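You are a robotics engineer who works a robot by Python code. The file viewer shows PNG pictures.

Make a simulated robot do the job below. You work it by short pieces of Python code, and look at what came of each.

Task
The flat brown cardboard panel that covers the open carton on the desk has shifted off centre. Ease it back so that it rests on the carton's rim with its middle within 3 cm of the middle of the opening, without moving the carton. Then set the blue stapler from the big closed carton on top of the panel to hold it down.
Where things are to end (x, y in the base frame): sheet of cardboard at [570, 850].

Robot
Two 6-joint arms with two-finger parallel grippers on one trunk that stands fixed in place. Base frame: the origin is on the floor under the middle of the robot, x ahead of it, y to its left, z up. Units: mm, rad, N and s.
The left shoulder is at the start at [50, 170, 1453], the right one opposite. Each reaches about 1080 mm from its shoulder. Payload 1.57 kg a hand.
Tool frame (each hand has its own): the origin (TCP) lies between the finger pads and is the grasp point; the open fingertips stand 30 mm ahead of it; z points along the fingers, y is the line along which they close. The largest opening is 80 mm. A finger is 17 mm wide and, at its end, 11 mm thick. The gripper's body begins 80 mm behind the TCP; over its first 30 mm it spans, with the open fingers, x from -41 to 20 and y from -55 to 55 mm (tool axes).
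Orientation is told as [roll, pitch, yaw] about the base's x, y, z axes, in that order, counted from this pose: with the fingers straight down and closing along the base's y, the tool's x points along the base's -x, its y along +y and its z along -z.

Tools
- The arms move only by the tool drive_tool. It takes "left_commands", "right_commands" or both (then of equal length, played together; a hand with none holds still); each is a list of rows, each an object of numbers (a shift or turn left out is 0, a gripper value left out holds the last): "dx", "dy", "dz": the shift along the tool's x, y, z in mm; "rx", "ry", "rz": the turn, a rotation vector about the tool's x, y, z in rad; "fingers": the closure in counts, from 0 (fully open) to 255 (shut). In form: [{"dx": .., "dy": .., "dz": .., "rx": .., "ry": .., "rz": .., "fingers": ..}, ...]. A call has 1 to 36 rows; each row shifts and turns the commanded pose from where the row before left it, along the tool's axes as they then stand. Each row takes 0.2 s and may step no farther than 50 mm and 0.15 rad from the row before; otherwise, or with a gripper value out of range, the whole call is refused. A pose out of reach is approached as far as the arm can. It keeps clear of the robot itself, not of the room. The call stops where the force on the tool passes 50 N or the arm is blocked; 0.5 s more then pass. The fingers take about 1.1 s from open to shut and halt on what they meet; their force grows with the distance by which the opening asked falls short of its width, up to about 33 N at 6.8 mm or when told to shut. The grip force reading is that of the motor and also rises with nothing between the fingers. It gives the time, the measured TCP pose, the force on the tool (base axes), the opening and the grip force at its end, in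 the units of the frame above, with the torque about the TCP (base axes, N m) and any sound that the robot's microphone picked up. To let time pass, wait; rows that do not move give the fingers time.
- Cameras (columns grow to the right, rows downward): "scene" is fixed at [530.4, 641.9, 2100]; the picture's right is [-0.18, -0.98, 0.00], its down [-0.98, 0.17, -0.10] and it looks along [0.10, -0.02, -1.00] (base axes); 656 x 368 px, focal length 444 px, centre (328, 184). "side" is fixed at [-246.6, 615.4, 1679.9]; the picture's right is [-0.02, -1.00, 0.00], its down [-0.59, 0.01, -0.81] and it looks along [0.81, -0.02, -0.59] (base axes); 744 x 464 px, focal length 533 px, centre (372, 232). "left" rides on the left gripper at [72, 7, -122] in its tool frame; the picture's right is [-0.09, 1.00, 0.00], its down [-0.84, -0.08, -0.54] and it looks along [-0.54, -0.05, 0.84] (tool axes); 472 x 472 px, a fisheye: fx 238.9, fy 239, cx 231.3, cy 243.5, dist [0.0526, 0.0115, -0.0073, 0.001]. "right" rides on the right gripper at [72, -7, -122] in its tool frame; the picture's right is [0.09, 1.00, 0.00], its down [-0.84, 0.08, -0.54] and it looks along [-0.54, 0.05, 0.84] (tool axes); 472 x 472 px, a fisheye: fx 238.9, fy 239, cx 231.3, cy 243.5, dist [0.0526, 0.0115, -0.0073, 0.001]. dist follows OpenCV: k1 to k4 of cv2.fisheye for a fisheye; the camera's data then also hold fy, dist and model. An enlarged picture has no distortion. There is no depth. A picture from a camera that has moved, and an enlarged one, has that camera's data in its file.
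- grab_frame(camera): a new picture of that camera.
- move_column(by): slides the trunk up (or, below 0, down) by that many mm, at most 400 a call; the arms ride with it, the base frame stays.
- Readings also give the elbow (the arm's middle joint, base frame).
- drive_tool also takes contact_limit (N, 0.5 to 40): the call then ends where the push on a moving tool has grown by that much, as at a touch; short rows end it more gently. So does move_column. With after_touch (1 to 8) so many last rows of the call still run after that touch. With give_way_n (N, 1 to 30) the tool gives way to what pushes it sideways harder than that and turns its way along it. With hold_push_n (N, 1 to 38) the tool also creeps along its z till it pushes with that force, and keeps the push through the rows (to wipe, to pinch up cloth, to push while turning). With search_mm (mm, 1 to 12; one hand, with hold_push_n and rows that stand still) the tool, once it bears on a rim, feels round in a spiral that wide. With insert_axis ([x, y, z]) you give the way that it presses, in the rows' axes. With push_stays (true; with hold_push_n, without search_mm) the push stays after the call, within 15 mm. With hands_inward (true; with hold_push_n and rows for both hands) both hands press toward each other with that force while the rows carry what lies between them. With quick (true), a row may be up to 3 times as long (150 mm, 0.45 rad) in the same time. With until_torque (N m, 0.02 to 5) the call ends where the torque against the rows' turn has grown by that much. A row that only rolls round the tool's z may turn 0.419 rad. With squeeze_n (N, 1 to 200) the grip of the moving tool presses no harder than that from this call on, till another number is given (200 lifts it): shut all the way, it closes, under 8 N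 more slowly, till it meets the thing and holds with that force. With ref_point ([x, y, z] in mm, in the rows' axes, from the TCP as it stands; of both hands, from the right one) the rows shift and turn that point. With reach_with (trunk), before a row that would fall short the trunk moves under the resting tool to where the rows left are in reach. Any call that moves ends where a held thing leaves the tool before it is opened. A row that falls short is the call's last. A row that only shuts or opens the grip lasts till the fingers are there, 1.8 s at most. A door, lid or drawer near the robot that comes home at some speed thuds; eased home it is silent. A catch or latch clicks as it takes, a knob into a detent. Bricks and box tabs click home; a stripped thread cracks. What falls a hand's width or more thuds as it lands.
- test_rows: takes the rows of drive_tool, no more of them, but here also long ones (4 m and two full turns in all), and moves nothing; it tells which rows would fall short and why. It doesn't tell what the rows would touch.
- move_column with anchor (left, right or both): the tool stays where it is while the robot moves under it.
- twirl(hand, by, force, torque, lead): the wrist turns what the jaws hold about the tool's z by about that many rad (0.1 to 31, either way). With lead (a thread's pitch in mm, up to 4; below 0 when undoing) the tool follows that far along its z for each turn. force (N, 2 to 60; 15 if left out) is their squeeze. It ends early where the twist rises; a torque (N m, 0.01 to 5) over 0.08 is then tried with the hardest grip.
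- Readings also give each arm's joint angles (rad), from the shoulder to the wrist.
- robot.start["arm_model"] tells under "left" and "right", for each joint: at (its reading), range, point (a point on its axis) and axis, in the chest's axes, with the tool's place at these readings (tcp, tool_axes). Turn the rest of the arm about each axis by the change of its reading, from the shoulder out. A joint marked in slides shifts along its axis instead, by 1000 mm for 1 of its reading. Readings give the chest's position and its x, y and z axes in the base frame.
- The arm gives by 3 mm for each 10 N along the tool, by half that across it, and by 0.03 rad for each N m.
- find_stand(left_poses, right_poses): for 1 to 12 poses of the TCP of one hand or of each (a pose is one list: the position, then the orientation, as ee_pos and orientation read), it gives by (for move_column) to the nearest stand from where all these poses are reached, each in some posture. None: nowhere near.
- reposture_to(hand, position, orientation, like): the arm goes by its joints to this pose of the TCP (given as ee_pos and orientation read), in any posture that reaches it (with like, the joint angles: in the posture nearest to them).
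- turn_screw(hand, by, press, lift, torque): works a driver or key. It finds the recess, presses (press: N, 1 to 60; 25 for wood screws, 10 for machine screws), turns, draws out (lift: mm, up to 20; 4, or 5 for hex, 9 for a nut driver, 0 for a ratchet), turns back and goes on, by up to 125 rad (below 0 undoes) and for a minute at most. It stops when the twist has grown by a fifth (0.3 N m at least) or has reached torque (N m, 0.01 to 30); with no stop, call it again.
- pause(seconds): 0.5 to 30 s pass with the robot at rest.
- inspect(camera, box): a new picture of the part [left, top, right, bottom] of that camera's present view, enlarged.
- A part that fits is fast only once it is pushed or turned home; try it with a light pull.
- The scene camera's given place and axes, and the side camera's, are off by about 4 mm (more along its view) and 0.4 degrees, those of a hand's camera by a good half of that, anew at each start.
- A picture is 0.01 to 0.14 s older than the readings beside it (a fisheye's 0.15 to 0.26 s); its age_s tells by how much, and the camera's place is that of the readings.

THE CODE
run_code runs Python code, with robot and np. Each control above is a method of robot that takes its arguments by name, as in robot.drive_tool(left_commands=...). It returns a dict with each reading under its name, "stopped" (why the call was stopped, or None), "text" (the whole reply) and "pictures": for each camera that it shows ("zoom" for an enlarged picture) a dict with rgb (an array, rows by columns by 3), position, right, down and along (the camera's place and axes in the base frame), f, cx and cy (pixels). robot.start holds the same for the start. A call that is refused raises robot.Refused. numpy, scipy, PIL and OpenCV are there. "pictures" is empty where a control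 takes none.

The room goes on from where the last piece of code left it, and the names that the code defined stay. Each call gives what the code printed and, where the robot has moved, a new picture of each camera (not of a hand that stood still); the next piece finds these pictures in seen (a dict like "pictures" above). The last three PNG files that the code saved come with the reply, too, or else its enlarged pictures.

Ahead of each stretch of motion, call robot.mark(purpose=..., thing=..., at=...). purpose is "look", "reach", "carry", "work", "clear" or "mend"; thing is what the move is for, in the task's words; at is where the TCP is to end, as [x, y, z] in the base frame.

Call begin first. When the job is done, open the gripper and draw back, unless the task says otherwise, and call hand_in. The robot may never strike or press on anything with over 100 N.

Request:
begin()

```text
The code runs in /workdir/runs/start0.
t: 0.0
left_ee_pos: [792.6, 170.3, 1232.4]
left_orientation: [0.001, -0.001, 0.0]
left_wrist_force: [1.0, -0.1, 0.1]
left_wrist_torque: [0.01, 0.03, -0.02]
left_gripper_width: 79.9
left_finger_force: 0.0
left_joint angles: [0.0, 0.0, 0.157, 0.185, 0.0, -1.571, 0.0]
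left_elbow: [695.0, 171.4, 1454.7]
right_ee_pos: [670.9, 24.0, 1232.4]
right_orientation: [0.001, -0.001, -0.002]
right_wrist_force: [-0.4, -0.7, -0.3]
right_wrist_torque: [-0.01, -0.01, 0.01]
right_gripper_width: 79.9
right_finger_force: 0.1
right_joint angles: [-0.304, 0.0, 0.122, 0.127, 0.0, -1.571, 0.304]
right_elbow: [573.6, -5.6, 1457.3]
trunk travel left (down, up): [-958.0, 12.0]
chest position: [1.5, 0.9, 1451.7]
chest axes: [[1.0, 0.0, -0.0008], [0.0, 1.0, -0.0003], [0.0008, 0.0003, 1.0]]
at 0 s; pictures: scene, right, left, side
```

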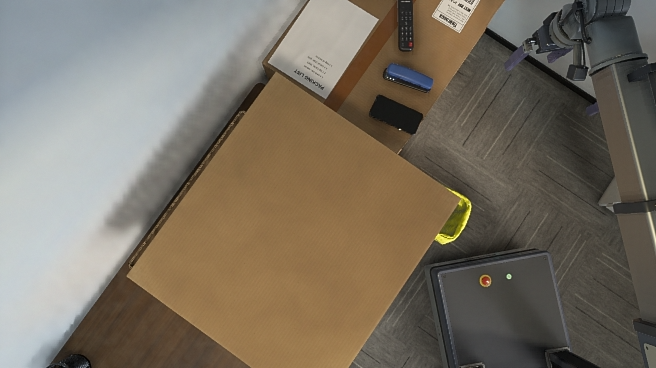

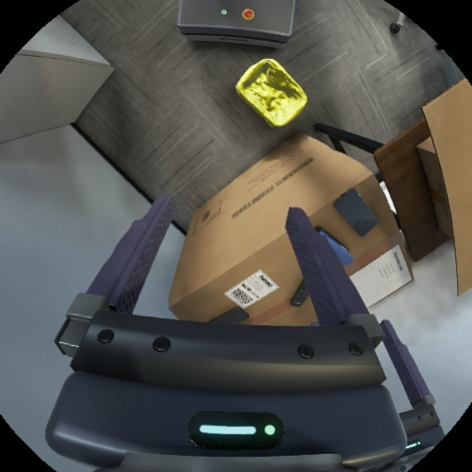

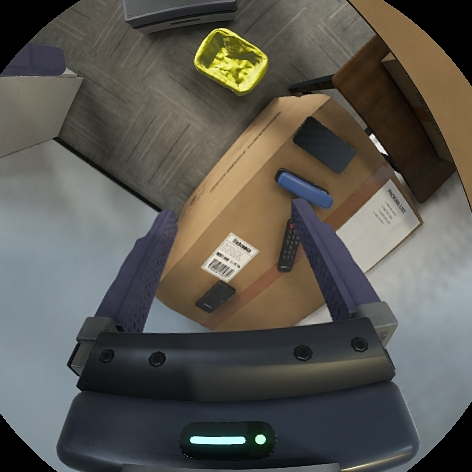

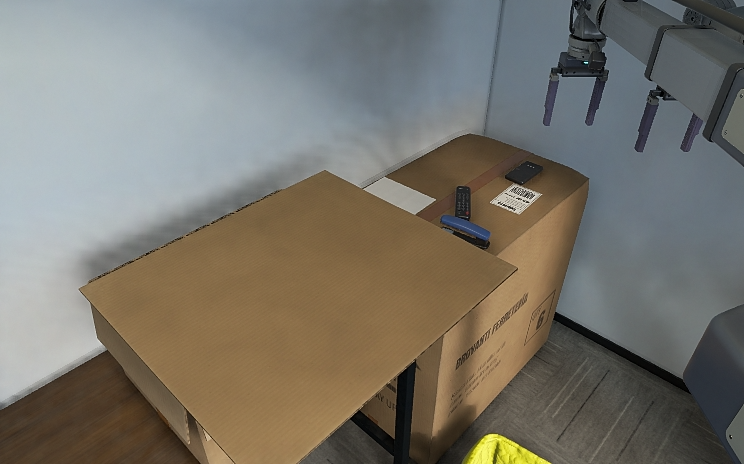

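```python
import numpy as np, cv2
from PIL import Image
S=robot.start
print(S.keys())
for k,v in S['pictures'].items():
    print(k,{a:b for a,b in v.items() if a!='rgb'})
print(S['arm_model'])
for k in ['scene','side']:
    im=Image.fromarray(S['pictures'][k]['rgb']); im=im.resize((im.width*2,im.height*2),Image.LANCZOS); im.save(f'{k}_big.png')
```

```text
dict_keys(['stopped', 'text', 't', 'left_ee_pos', 'left_orientation', 'left_wrist_force', 'left_wrist_torque', 'left_gripper_width', 'left_finger_force', 'left_joint angles', 'left_elbow', 'right_ee_pos', 'right_orientation', 'right_wrist_force', 'right_wrist_torque', 'right_gripper_width', 'right_finger_force', 'right_joint angles', 'right_elbow', 'trunk travel left (down, up)', 'chest position', 'chest axes', 'pictures', 'arm_model'])
scene {'position': array([ 530.4,  641.9, 2100. ]), 'right': array([-0.1755, -0.9845,  0.    ]), 'down': array([-0.9796,  0.1747, -0.0992]), 'along': array([ 0.0977, -0.0174, -0.9951]), 'f': 443.7, 'cx': 328.0, 'cy': 184.0, 'age_s': 0.096}
right {'position': array([ 597.9,   17.2, 1353. ]), 'right': array([-9.290e-02,  9.956e-01,  6.000e-04]), 'down': array([0.8372, 0.0777, 0.5413]), 'along': array([ 0.539 ,  0.0509, -0.8408]), 'f': 238.9, 'cx': 231.3, 'cy': 243.5, 'fy': 239.0, 'dist': array([ 0.0526,  0.0115, -0.0073,  0.001 ]), 'model': 'fisheye', 'age_s': 0.215}
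left {'position': array([ 720.5,  176.7, 1353.1]), 'right': array([0.0921, 0.9958, 0.    ]), 'down': array([ 0.8377, -0.0775,  0.5407]), 'along': array([ 0.5384, -0.0498, -0.8412]), 'f': 238.9, 'cx': 231.3, 'cy': 243.5, 'fy': 239.0, 'dist': array([ 0.0526,  0.0115, -0.0073,  0.001 ]), 'model': 'fisheye', 'age_s': 0.242}
side {'position': array([-246.6,  615.4, 1679.9]), 'right': array([-0.0247, -0.9997,  0.    ]), 'down': array([-0.5891,  0.0145, -0.8079]), 'along': array([ 0.8077, -0.0199, -0.5893]), 'f': 532.8, 'cx': 372.0, 'cy': 232.0, 'age_s': 0.11}
{'left': {'at': [0.0, 0.0, 0.15691, 0.1857, 0.0, -1.5708, 0.0], 'range': [[-1.8675, 1.8675], [0.0, 0.0], [0.0, 0.24435], [0.0, 0.24435], [-2.86234, 2.86234], [-2.00713, 2.00713], [-3.00197, 3.00197]], 'point': [[49.0, 169.6, -109.2], [48.9, 169.6, 0.8], [485.7, 169.6, 1.1], [691.4, 169.6, 1.3], [691.4, 169.6, 1.3], [791.4, 169.6, 1.3], [791.5, 169.6, -63.7]], 'axis': [[-0.0008, -0.0003, 1.0], [0.0, 0.0, 0.0], [1.0, 0.0, 0.0008], [1.0, 0.0, 0.0008], [-1.0, 0.0, -0.0008], [0.0, -1.0, -0.0003], [-0.0007, -0.0003, 1.0]], 'slides': [False, False, True, True, False, False, False], 'tcp': [791.6, 169.7, -218.7], 'tool_axes': [[-1.0, 0.0, -0.0007], [0.0, 1.0, 0.0003], [0.0007, 0.0003, -1.0]]}, 'right': {'at': [-0.30316, 0.0, 0.122, 0.12706, 0.0, -1.5708, 0.30299], 'range': [[-1.8675, 1.8675], [0.0, 0.0], [0.0, 0.24435], [0.0, 0.24435], [-2.86234, 2.86234], [-2.00713, 2.00713], [-3.00197, 3.00197]], 'point': [[49.0, -170.4, -109.3], [48.9, -170.4, 0.7], [432.5, -50.4, 1.0], [572.9, -6.5, 1.1], [572.9, -6.5, 1.1], [668.3, 23.3, 1.2], [668.3, 23.3, -63.8]], 'axis': [[0.0008, 0.0003, -1.0], [0.0, 0.0, 0.0], [0.9544, 0.2985, 0.0008], [0.9544, 0.2985, 0.0008], [0.9544, 0.2985, 0.0008], [0.2985, -0.9544, 0.0], [0.0008, 0.0002, -1.0]], 'slides':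 [False, False, True, True, False, False, False], 'tcp': [668.5, 23.4, -218.8], 'tool_axes': [[-1.0, -0.0001, -0.0008], [-0.0001, 1.0, 0.0002], [0.0008, 0.0002, -1.0]]}}
at 0 s; pictures: scene_big.png, side_big.png
```

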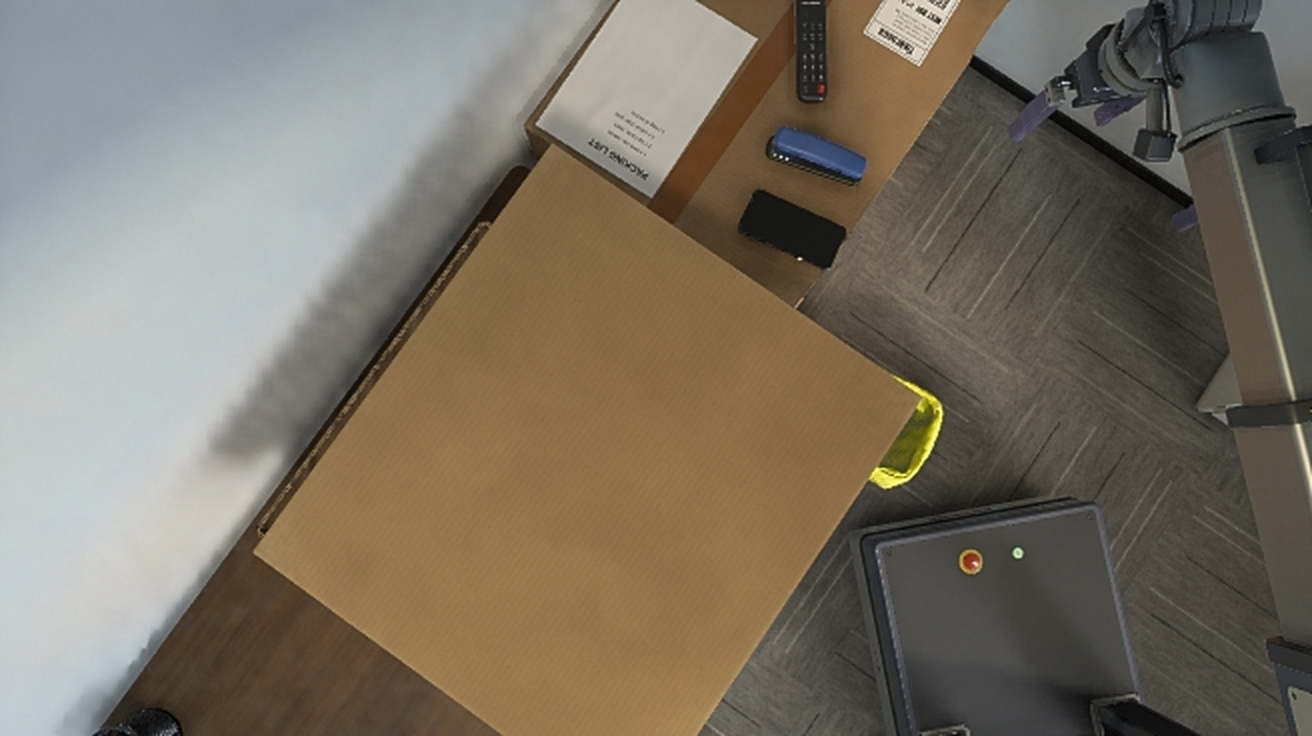

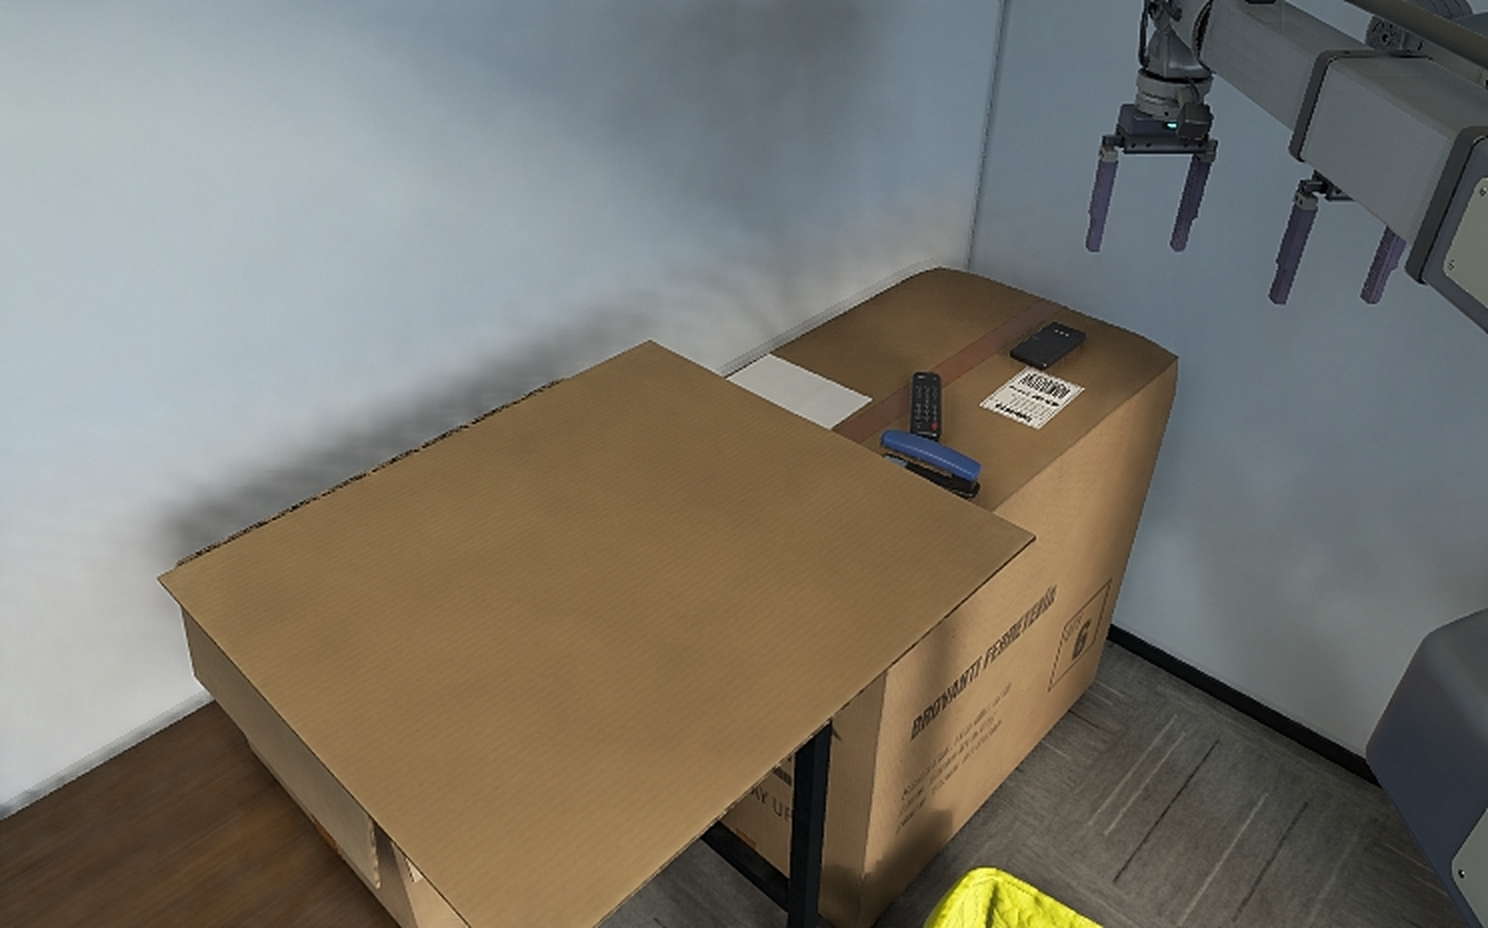

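```python
Z={}
def zoom(name,cam,box):
    r=robot.inspect(camera=cam,box=box)
    p=r['pictures']['zoom']; Z[name]=p
    Image.fromarray(p['rgb']).save(name+'.png')
    print(name,p['rgb'].shape,{a:b for a,b in p.items() if a!='rgb'})
    return p
zoom('sc1','scene',[215,50,315,150])
zoom('sc2','scene',[100,220,200,320])
zoom('sd1','side',[50,250,250,464])
```

```text
sc1 (368, 656, 3) {'position': array([ 530.4,  641.9, 2100. ]), 'right': array([-0.1755, -0.9845,  0.    ]), 'down': array([-0.9796,  0.1747, -0.0992]), 'along': array([ 0.0977, -0.0174, -0.9951]), 'f': 1632.8, 'cx': 559.8, 'cy': 493.1, 'age_s': 0.096}
sc2 (368, 656, 3) {'position': array([ 530.4,  641.9, 2100. ]), 'right': array([-0.1755, -0.9845,  0.    ]), 'down': array([-0.9796,  0.1747, -0.0992]), 'along': array([ 0.0977, -0.0174, -0.9951]), 'f': 1632.8, 'cx': 983.0, 'cy': -132.5, 'age_s': 0.096}
sd1 (464, 744, 3) {'position': array([-246.6,  615.4, 1679.9]), 'right': array([-0.0247, -0.9997,  0.    ]), 'down': array([-0.5891,  0.0145, -0.8079]), 'along': array([ 0.8077, -0.0199, -0.5893]), 'f': 1155.2, 'cx': 806.6, 'cy': -39.0, 'age_s': 0.11}
at 0 s; pictures: sc1.png, sc2.png, sd1.png
```

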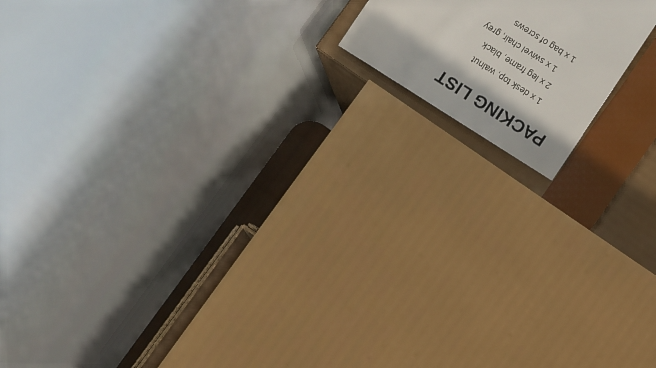

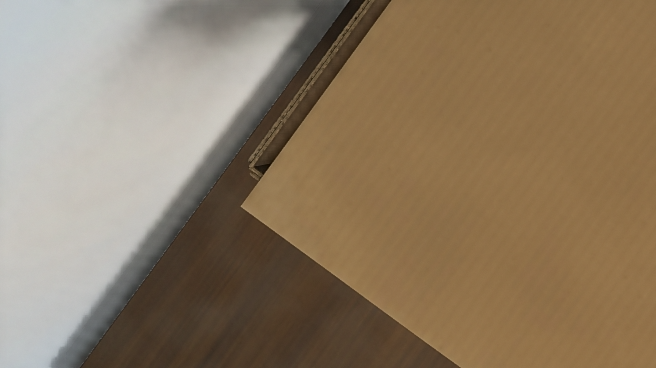

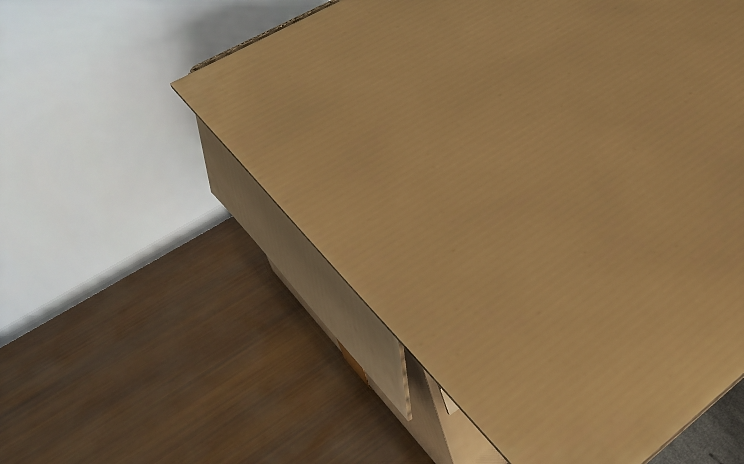

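```python
zoom('sc3','scene',[400,160,500,260])
zoom('sd2','side',[260,150,380,225])
zoom('sd3','side',[420,195,540,290])
```

```text
sc3 (368, 656, 3) {'position': array([ 530.4,  641.9, 2100. ]), 'right': array([-0.1755, -0.9845,  0.    ]), 'down': array([-0.9796,  0.1747, -0.0992]), 'along': array([ 0.0977, -0.0174, -0.9951]), 'f': 1632.8, 'cx': -121.0, 'cy': 88.3, 'age_s': 0.096}
sd2 (464, 744, 3) {'position': array([-246.6,  615.4, 1679.9]), 'right': array([-0.0247, -0.9997,  0.    ]), 'down': array([-0.5891,  0.0145, -0.8079]), 'along': array([ 0.8077, -0.0199, -0.5893]), 'f': 3296.1, 'cx': 693.7, 'cy': 507.3, 'age_s': 0.11}
sd3 (464, 744, 3) {'position': array([-246.6,  615.4, 1679.9]), 'right': array([-0.0247, -0.9997,  0.    ]), 'down': array([-0.5891,  0.0145, -0.8079]), 'along': array([ 0.8077, -0.0199, -0.5893]), 'f': 2602.2, 'cx': -155.5, 'cy': 180.7, 'age_s': 0.11}
at 0 s; pictures: sc3.png, sd2.png, sd3.png
```

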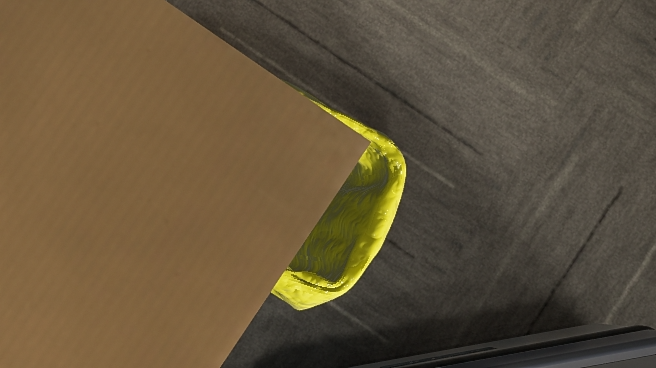

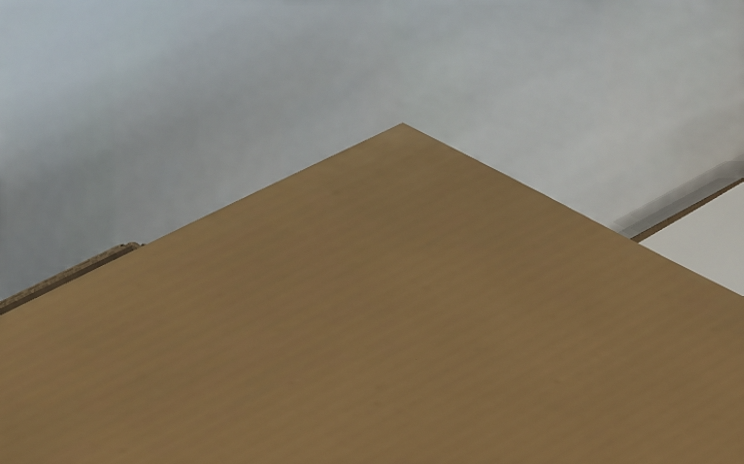

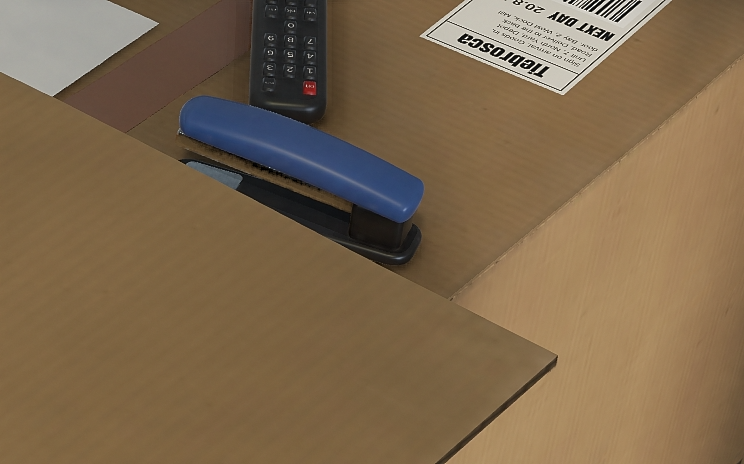

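```python
zoom('sd4','side',[65,260,145,360])
zoom('sd5','side',[140,370,290,464])
zoom('sc4','scene',[360,45,450,140])
```

```text
sd4 (464, 744, 3) {'position': array([-246.6,  615.4, 1679.9]), 'right': array([-0.0247, -0.9997,  0.    ]), 'down': array([-0.5891,  0.0145, -0.8079]), 'along': array([ 0.8077, -0.0199, -0.5893]), 'f': 2472.1, 'cx': 1610.9, 'cy': -129.9, 'age_s': 0.11}
sd5 (464, 744, 3) {'position': array([-246.6,  615.4, 1679.9]), 'right': array([-0.0247, -0.9997,  0.    ]), 'down': array([-0.5891,  0.0145, -0.8079]), 'along': array([ 0.8077, -0.0199, -0.5893]), 'f': 2629.9, 'cx': 1147.0, 'cy': -681.2, 'age_s': 0.11}
sc4 (368, 656, 3) {'position': array([ 530.4,  641.9, 2100. ]), 'right': array([-0.1755, -0.9845,  0.    ]), 'down': array([-0.9796,  0.1747, -0.0992]), 'along': array([ 0.0977, -0.0174, -0.9951]), 'f': 1718.7, 'cx': 29.7, 'cy': 538.4, 'age_s': 0.096}
at 0 s; pictures: sd4.png, sd5.png, sc4.png
```

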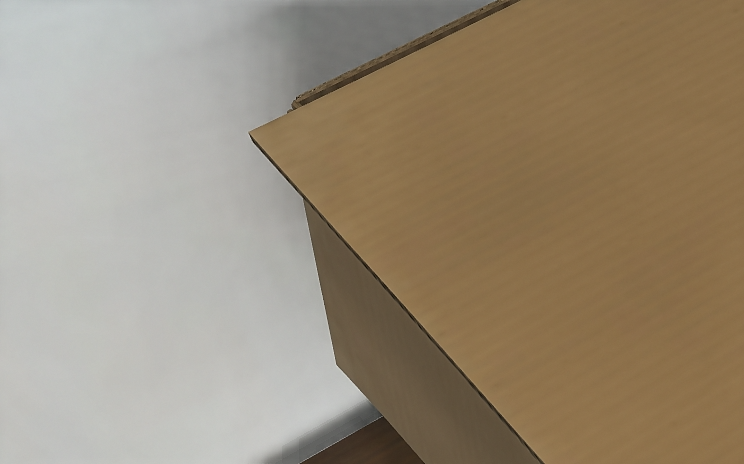

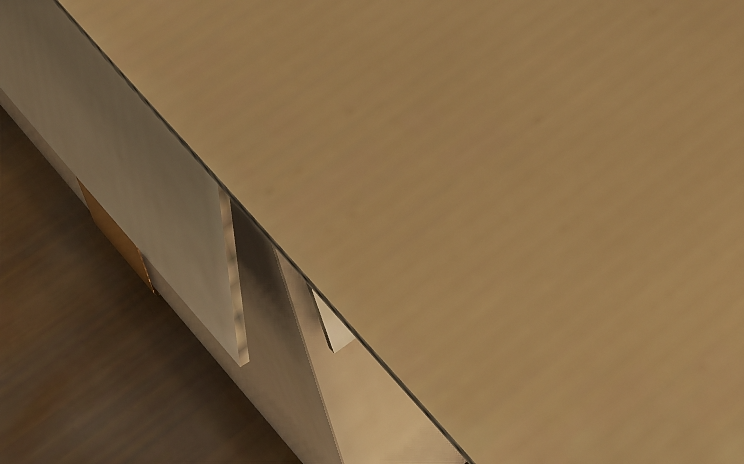

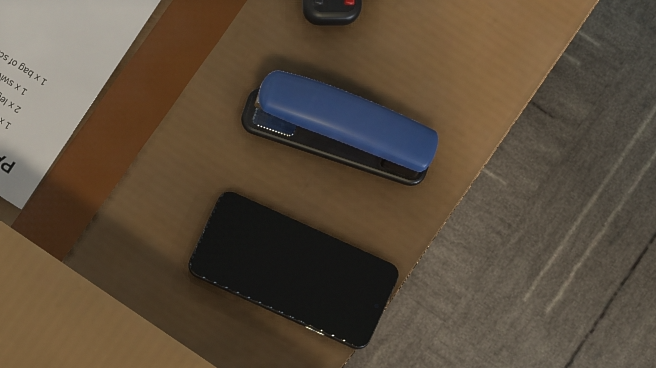

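```python
def ray(p,u,v):
    if p.get('model')=='fisheye':
        K=np.array([[p['f'],0,p['cx']],[0,p['fy'],p['cy']],[0,0,1.]])
        xd=(u-p['cx'])/p['f']; yd=(v-p['cy'])/p['fy']; td=np.hypot(xd,yd); k=p['dist']; t=td
        for _ in range(30):
            f=t*(1+k[0]*t**2+k[1]*t**4+k[2]*t**6+k[3]*t**8)-td
            df=1+3*k[0]*t**2+5*k[1]*t**4+7*k[2]*t**6+9*k[3]*t**8
            t-=f/df
        s=np.sin(t)/max(td,1e-9)
        d=p['right']*xd*s+p['down']*yd*s+p['along']*np.cos(t)
    else:
        d=p['right']*(u-p['cx'])/p['f']+p['down']*(v-p['cy'])/p['f']+p['along']
    return np.array(p['position'],float),d/np.linalg.norm(d)
def tri(*obs):
    A=np.zeros((3,3));b=np.zeros(3);R=[ray(*o) for o in obs]
    for o,d in R:
        M=np.eye(3)-np.outer(d,d);A+=M;b+=M@o
    x=np.linalg.solve(A,b)
    return x.round(1),[round(float(np.linalg.norm(np.cross(x-o,d))),1) for o,d in R]
def onz(p,u,v,z):
    o,d=ray(p,u,v);return (o+d*(z-o[2])/d[2]).round(1)
def proj(p,X):
    d=np.array(X,float)-p['position'];x,y,z=d@p['right'],d@p['down'],d@p['along']
    if p.get('model')=='fisheye':
        r=np.hypot(x,y);t=np.arctan2(r,z);k=p['dist'];td=t*(1+k[0]*t**2+k[1]*t**4+k[2]*t**6+k[3]*t**8)
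        return np.array([p['cx']+p['f']*td*x/r,p['cy']+p['fy']*td*y/r])
    return np.array([p['cx']+p['f']*x/z,p['cy']+p['f']*y/z])
A=tri((Z['sc1'],369,80),(Z['sd2'],403,123));print('panel far right',A)
B=tri((Z['sc2'],241,207),(Z['sd4'],249,132));print('panel far left',B)
C=tri((Z['sc3'],370,142),(Z['sd3'],557,355));print('panel near right',C)
print('rim far right',tri((Z['sc1'],243,226),(Z['sd2'],130,243)))
print('rim far left',tri((Z['sc2'],251,163),(Z['sd4'],293,101)))
print('stapler front',tri((Z['sc4'],265,87),(Z['sd3'],186,108)))
print('stapler back',tri((Z['sc4'],433,147),(Z['sd3'],415,198)))
print('remote red',tri((Z['sc4'],349,1),(Z['sd3'],310,88)))
```

```text
panel far right (array([ 941.5,  703.7, 1010.3]), [1.7, 1.7])
panel far left (array([ 502.3, 1140.7, 1013.9]), [0.1, 0.1])
panel near right (array([ 544.5,  309. , 1011.9]), [2.4, 2.4])
rim far right (array([ 856.5,  805.9, 1006.3]), [2.0, 2.0])
rim far left (array([ 529.1, 1135.1, 1006.4]), [1.3, 1.3])
stapler front (array([957.6, 389.7, 849.1]), [3.5, 3.5])
stapler back (array([895.7, 269.6, 829.8]), [3.9, 3.9])
remote red (array([1025.2,  305.2,  815.5]), [2.8, 2.8])
at 0 s; pictures: none, as the robot has not moved
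```

```python
P=S['pictures']
U=np.array([-1,1,0])/2**.5; V=np.array([1,1,0])/2**.5; O=np.array([570,850,0.])
def uv(X): X=np.array(X,float); return np.array([(X-O)@U,(X-O)@V,X[2]]).round(1)
for n,x in zip('ABC',(A,B,C)): print(n,uv(x[0]))
print('rim',uv([856.5,805.9,1006]),uv([529.1,1135.1,1006]))
for z in (700,720,740,760):
    print(z,'desk edge scene',uv(onz(Z['sc2'],80,368,z)),uv(onz(Z['sc2'],350,0,z)),'side',uv(onz(Z['sd1'],0,348,z)),uv(onz(Z['sd1'],228,216,z)))
print('wall corner',[uv(onz(P['side'],484,134,z)) for z in (0,200,400,600,800)])
print('skirting',uv(onz(P['side'],560,320,0)),uv(onz(P['side'],680,390,0)))
print('pen cup',uv(onz(P['scene'],70,365,840)))
def rows_lin(n,**kw): return [{k:v/n for k,v in kw.items()} for _ in range(n)]
print(robot.test_rows(left_commands=rows_lin(5,dz=200))['text'])
print(robot.test_rows(left_commands=rows_lin(5,dz=30))['text'])
zoom('sd6','side',[0,330,130,420])
zoom('sd7','side',[350,100,520,200])
zoom('sc5','scene',[0,280,160,368])
```

```text
A [-366.1  159.2 1010.3]
B [ 253.4  157.7 1013.9]
C [-364.5 -400.6 1011.9]
rim [-233.8  171.4 1006. ] [ 230.5  172.7 1006. ]
700 desk edge scene [543.1 283.5 700. ] [169.2 283.5 700. ] side [456.2 312.6 700. ] [225.6 316.4 700. ]
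720 desk edge scene [533.7 276.9 720. ] [165.1 276.8 720. ] side [455.3 291.1 720. ] [229.3 294.8 720. ]
740 desk edge scene [524.2 270.4 740. ] [161.  270.3 740. ] side [454.4 269.5 740. ] [233.1 273.2 740. ]
760 desk edge scene [514.8 263.8 760. ] [156.8 263.8 760. ] side [453.5 248.  760. ] [237.  251.5 760. ]
wall corner [array([-2670.9,  1084.6,     0. ]), array([-2303.9,   866.9,   200. ]), array([-1937. ,   649.3,   400. ]), array([-1569.9,   431.8,   600. ]), array([-1202.9,   214.1,   800. ])]
skirting [-1350.3  -198.6     0. ] [-1325.8  -707.2     0. ]
pen cup [591.7 191.8 840. ]
left hand would fall short: row 1, 2, 3, 4, 5 (row 1: the arm can't take that pose from this posture; short by 39.0 mm and 0.0 rad; the last pose is in reach with the trunk moved by -200.0 mm; with reach_with the robot looks for a place from which the rows are in reach)
left hand would fall short: row 1, 2, 3, 4, 5 (row 1: the arm can't take that pose from this posture; short by 6.0 mm and 0.0 rad; no clear posture reaches the last pose from here; with reach_with the robot looks for a place from which the rows are in reach)
sd6 (464, 744, 3) {'position': array([-246.6,  615.4, 1679.9]), 'right': array([-0.0247, -0.9997,  0.    ]), 'down': array([-0.5891,  0.0145, -0.8079]), 'along': array([ 0.8077, -0.0199, -0.5893]), 'f': 2746.8, 'cx': 1917.9, 'cy': -505.2, 'age_s': 0.11}
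sd7 (464, 744, 3) {'position': array([-246.6,  615.4, 1679.9]), 'right': array([-0.0247, -0.9997,  0.    ]), 'down': array([-0.5891,  0.0145, -0.8079]), 'along': array([ 0.8077, -0.0199, -0.5893]), 'f': 2331.7, 'cx': 96.3, 'cy': 590.9, 'age_s': 0.11}
sc5 (368, 656, 3) {'position': array([ 530.4,  641.9, 2100. ]), 'right': array([-0.1755, -0.9845,  0.    ]), 'down': array([-0.9796,  0.1747, -0.0992]), 'along': array([ 0.0977, -0.0174, -0.9951]), 'f': 1819.1, 'cx': 1344.8, 'cy': -386.4, 'age_s': 0.096}
at 0 s; pictures: scene, side, sd6.png, sd7.png, sc5.png
```

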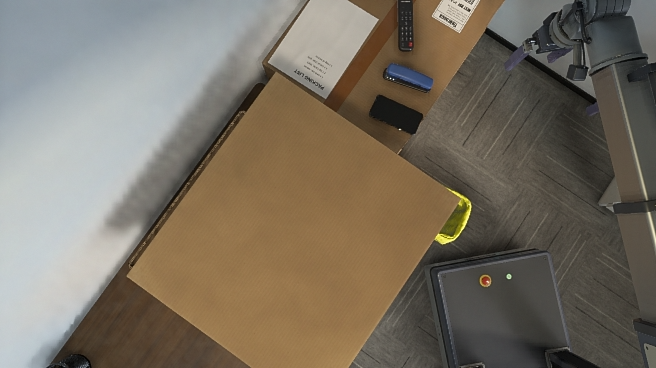

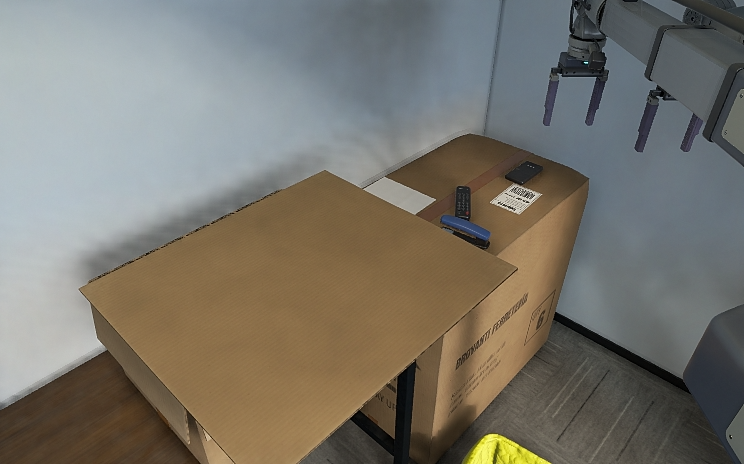

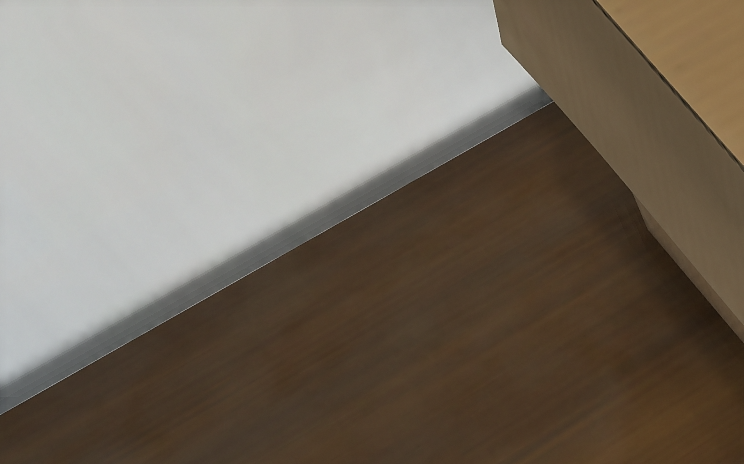

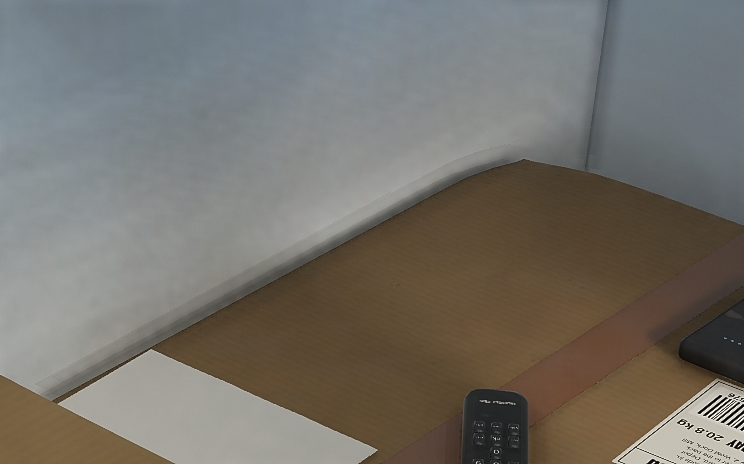

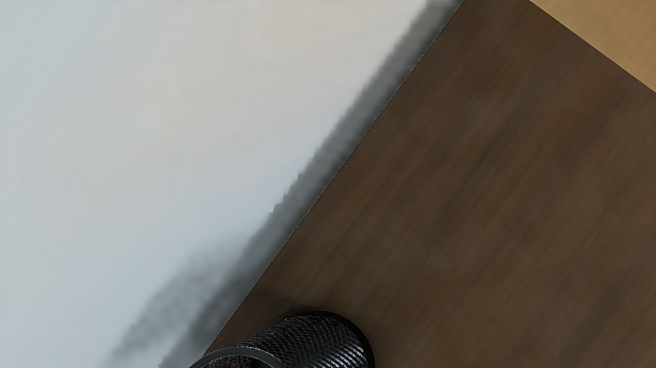

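```python
from scipy.spatial.transform import Rotation as Rot
R0=np.diag([-1.,1,-1])
def Rof(o): return Rot.from_euler('xyz',o).as_matrix()@R0
def xy(u,v,z=0): return O+U*u+V*v+np.array([0,0,z])
def rows_through(p0,Ra,poses):
    rows=[];p=np.array(p0,float);R=Ra
    for q in poses:
        pn,Rn=np.array(q[0],float),q[1]
        d=R.T@(pn-p);r=Rot.from_matrix(R.T@Rn).as_rotvec()
        row=dict(dx=d[0],dy=d[1],dz=d[2],rx=r[0],ry=r[1],rz=r[2]);row={k:float(v) for k,v in row.items()}
        if len(q)>2 and q[2] is not None: row['fingers']=int(q[2])
        rows.append(row);p,R=pn,Rn
    return rows
def ease(n,a=0.25):
    t=(np.arange(n)+.5)/n;w=np.minimum(1,np.minimum(t,1-t)/a);w=np.sin(w*np.pi/2);return np.cumsum(w)/w.sum()
def slerp(Ra,Rb,s): return Ra@Rot.from_rotvec(Rot.from_matrix(Ra.T@Rb).as_rotvec()*s).as_matrix()
def line(st,p1,R1,n):
    p0=np.array(st['left_ee_pos'],float);Ra=Rof(st['left_orientation'])
    return rows_through(p0,Ra,[(p0+(np.array(p1)-p0)*s,slerp(Ra,R1,s)) for s in ease(n)])
st=S
du,dv=55.5,118.0
pre=xy(-187-21*du/dv,-430,st['left_ee_pos'][2]);print(pre)
R45=Rof([0,0,np.pi/4])
rows=line(st,pre,R45,13)
print(max(np.hypot(r['dx'],r['dy']) for r in rows))
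print(robot.test_rows(left_commands=rows)['text'])
zoom('sd8','side',[520,20,720,160])
zoom('sc6','scene',[490,0,610,90])
```

```text
[ 405.15722974  406.73093844 1232.4       ]
42.51885233765817
every row is in reach
sd8 (464, 744, 3) {'position': array([-246.6,  615.4, 1679.9]), 'right': array([-0.0247, -0.9997,  0.    ]), 'down': array([-0.5891,  0.0145, -0.8079]), 'along': array([ 0.8077, -0.0199, -0.5893]), 'f': 1765.8, 'cx': -449.9, 'cy': 702.6, 'age_s': 0.11}
sc6 (368, 656, 3) {'position': array([ 530.4,  641.9, 2100. ]), 'right': array([-0.1755, -0.9845,  0.    ]), 'down': array([-0.9796,  0.1747, -0.0992]), 'along': array([ 0.0977, -0.0174, -0.9951]), 'f': 1814.2, 'cx': -579.7, 'cy': 752.4, 'age_s': 0.096}
at 0 s; pictures: scene, side, sd8.png, sc6.png
```

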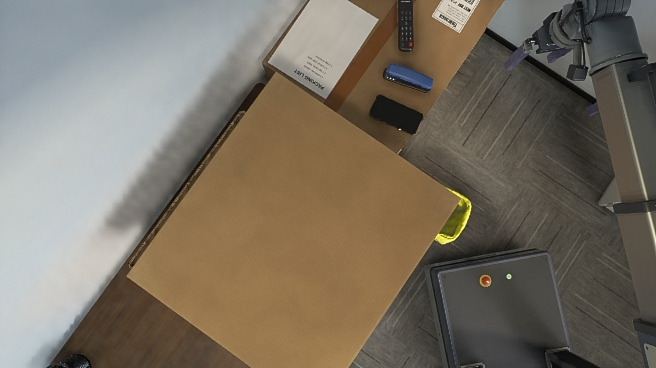

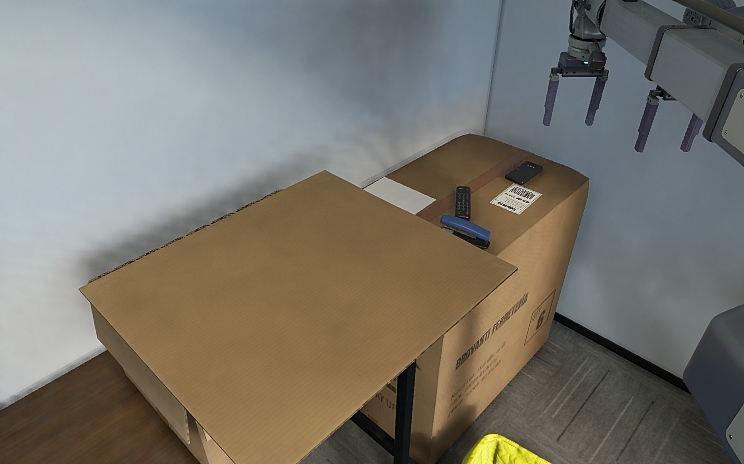

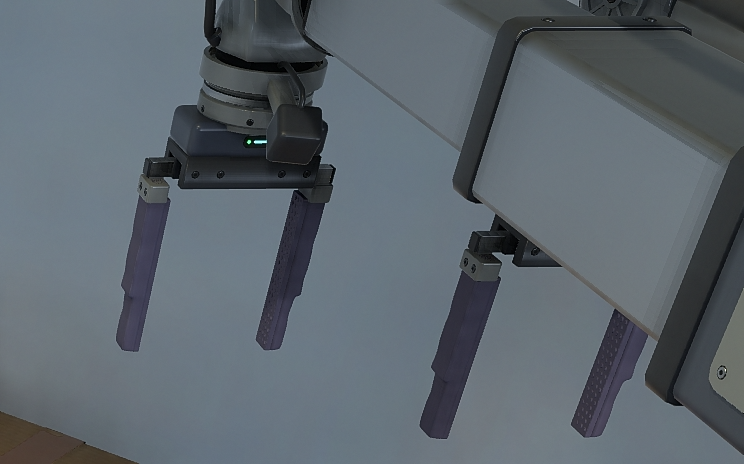

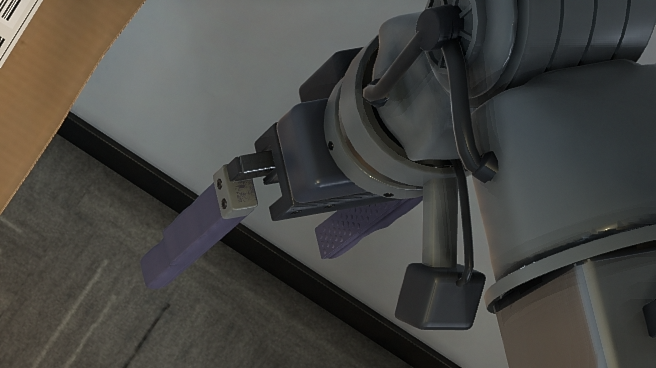

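```python
zoom('l1','left',[255,140,355,240])
zoom('l2','left',[190,215,310,295])
zoom('sd9','side',[425,170,560,260])
for nm,tip in (('L+',[792.6,170.3+45.5,1202.4]),('L-',[792.6,170.3-45.5,1202.4]),('R+',[670.9,24+45.5,1202.4]),('R-',[670.9,24-45.5,1202.4])):
    print(nm,proj(Z['sd8'],tip).round(1),proj(Z['sc6'],tip).round(1))
```

```text
l1 (472, 472, 3) {'position': array([ 720.5,  176.7, 1353.1]), 'right': array([0.0921, 0.9958, 0.    ]), 'down': array([ 0.8377, -0.0775,  0.5407]), 'along': array([ 0.5384, -0.0498, -0.8412]), 'f': 954.7, 'cx': -95.2, 'cy': 479.9, 'age_s': 0.242}
l2 (472, 472, 3) {'position': array([ 720.5,  176.7, 1353.1]), 'right': array([0.0921, 0.9958, 0.    ]), 'down': array([ 0.8377, -0.0775,  0.5407]), 'along': array([ 0.5384, -0.0498, -0.8412]), 'f': 905.6, 'cx': 159.9, 'cy': 189.8, 'age_s': 0.242}
sd9 (464, 744, 3) {'position': array([-246.6,  615.4, 1679.9]), 'right': array([-0.0247, -0.9997,  0.    ]), 'down': array([-0.5891,  0.0145, -0.8079]), 'along': array([ 0.8077, -0.0199, -0.5893]), 'f': 2746.8, 'cx': -249.2, 'cy': 319.6, 'age_s': 0.11}
L+ [134.9 339.3] [151.8 277.9]
L- [276.1 337.8] [325.8 247.6]
R+ [444.  424.7] [486.5 458.4]
R- [597.6 422.9] [661.7 427.5]
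at 0 s; pictures: l1.png, l2.png, sd9.png
```

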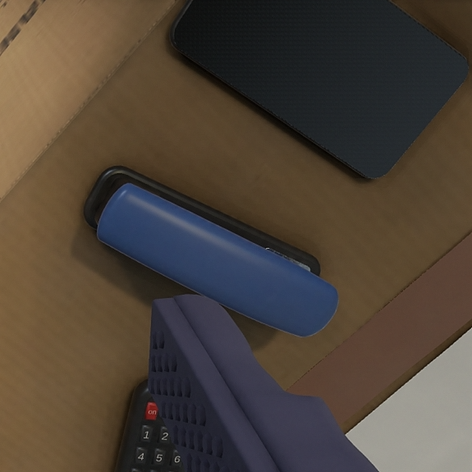

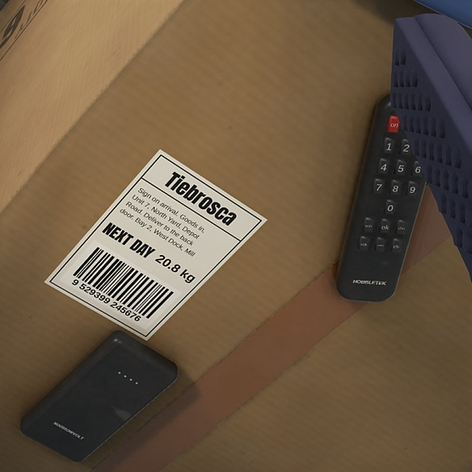

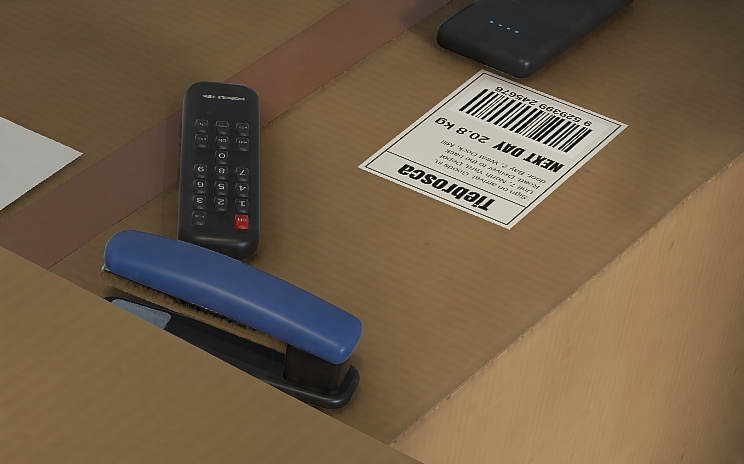

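```python
print('label',tri((Z['l2'],160,149),(Z['sd9'],509,229)),tri((Z['l2'],267,220),(Z['sd9'],358,167)),tri((Z['l2'],44,282),(Z['sd9'],628,125)))
print('red',tri((Z['l1'],152,411),(Z['sd9'],242,222)),tri((Z['l1'],152,411),(Z['sc4'],349,1)))
robot.mark(purpose='reach',thing='cardboard panel',at=[float(pre[0]),float(pre[1]),1022.])
st=robot.drive_tool(left_commands=rows)
print(st['text'])
```

```text
label (array([1044.8,  147.8,  793.5]), [1.1, 1.1]) (array([1113.6,  221.4,  792.8]), [0.3, 0.3]) (array([1159.3,   45.5,  790.4]), [1.5, 1.5])
red (array([1028.2,  307.5,  813.1]), [0.3, 0.3]) (array([1021.5,  304.8,  825.2]), [0.0, 0.0])
t: 2.0
left_ee_pos: [700.1, 226.8, 1230.8]
left_orientation: [-0.001, 0.002, 0.189]
left_wrist_force: [1.0, 0.6, 0.3]
left_wrist_torque: [-0.03, -0.01, -0.01]
left_gripper_width: 79.9
left_finger_force: 0.0
left_joint angles: [0.089, 0.0, 0.112, 0.14, 0.002, -1.573, 0.101]
left_elbow: [597.8, 220.2, 1456.2]
left hand out of reach, approached as far as the arm can: row 4 (row 4: the arm can't take that pose from this posture; short by 11.0 mm and 0.017 rad)
right_ee_pos: [670.9, 24.3, 1232.4]
right_orientation: [0.001, 0.001, -0.002]
right_wrist_force: [0.0, -0.6, 0.2]
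right_wrist_torque: [-0.01, -0.02, 0.04]
right_gripper_width: 79.9
right_finger_force: 0.1
right_joint angles: [-0.304, 0.0, 0.122, 0.127, 0.0, -1.571, 0.304]
right_elbow: [573.6, -5.6, 1457.3]
left joints allow a turn about the tool's z of: [2.967, -2.793]
trunk travel left (down, up): [-958.0, 12.0]
chest position: [1.4, 1.0, 1451.7]
chest axes: [[1.0, 0.0001, -0.0007], [-0.0001, 1.0, -0.0003], [0.0007, 0.0003, 1.0]]
at 2 s; pictures: scene, left, side
```

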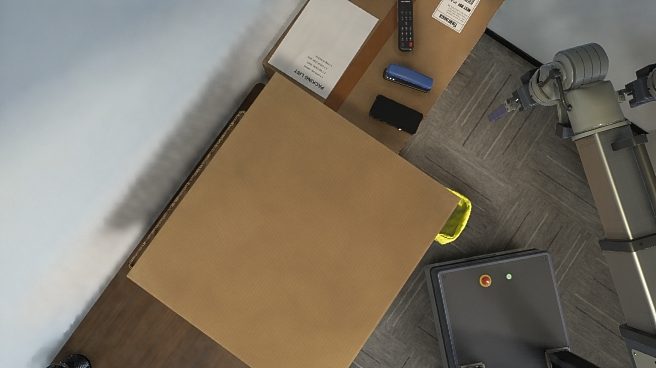

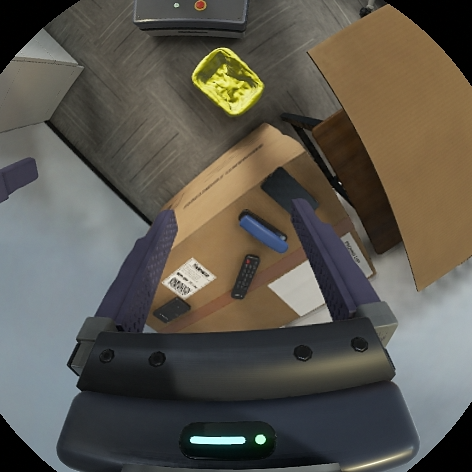

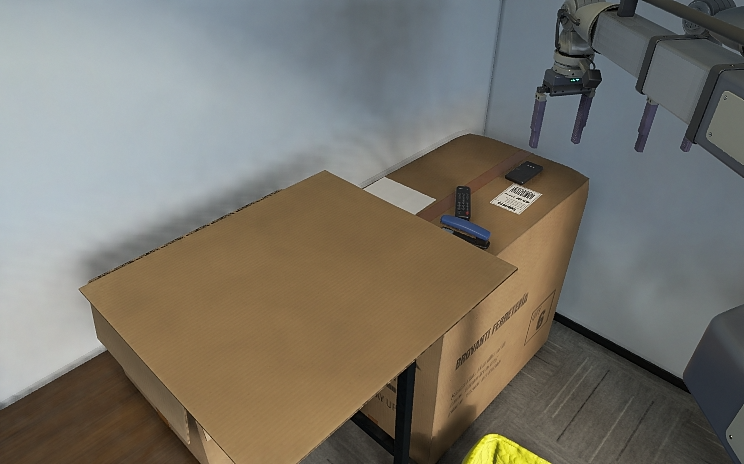

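```python
print([round(float(np.hypot(r['dx'],r['dy'])),1) for r in rows])
rows=line(st,[pre[0],pre[1],1232.0],R45,18)
print([round(float(np.hypot(r['dx'],r['dy'])),1) for r in rows])
print(robot.test_rows(left_commands=rows)['text'])
zoom('l3','left',[220,185,310,275])
zoom('l4','left',[290,10,470,190])
zoom('l5','left',[330,160,470,300])
```

```text
[10.2, 28.2, 39.8, 42.5, 42.5, 42.5, 42.5, 42.5, 42.5, 42.5, 39.8, 28.2, 10.2]
[4.1, 11.7, 17.9, 22.0, 23.4, 23.4, 23.4, 23.4, 23.4, 23.4, 23.4, 23.4, 23.4, 23.4, 22.0, 17.9, 11.7, 4.1]
left hand would fall short: row 2, 13 (row 2: the arm can't take that pose from this posture; short by 12.0 mm and 0.017 rad; no clear posture reaches the last pose from here; with reach_with the robot looks for a place from which the rows are in reach)
l3 (472, 472, 3) {'position': array([ 626.5,  221.4, 1353.7]), 'right': array([-0.0988,  0.9951, -0.0026]), 'down': array([0.838 , 0.0846, 0.539 ]), 'along': array([ 0.5366,  0.051 , -0.8423]), 'f': 1198.4, 'cx': 57.3, 'cy': 307.8, 'age_s': 0.251}
l4 (472, 472, 3) {'position': array([ 626.5,  221.4, 1353.7]), 'right': array([-0.0988,  0.9951, -0.0026]), 'down': array([0.838 , 0.0846, 0.539 ]), 'along': array([ 0.5366,  0.051 , -0.8423]), 'f': 246.7, 'cx': -57.2, 'cy': 528.7, 'age_s': 0.251}
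l5 (472, 472, 3) {'position': array([ 626.5,  221.4, 1353.7]), 'right': array([-0.0988,  0.9951, -0.0026]), 'down': array([0.838 , 0.0846, 0.539 ]), 'along': array([ 0.5366,  0.051 , -0.8423]), 'f': 454.9, 'cx': -197.9, 'cy': 275.9, 'age_s': 0.251}
at 2 s; pictures: scene, side, l3.png, l4.png, l5.png
```

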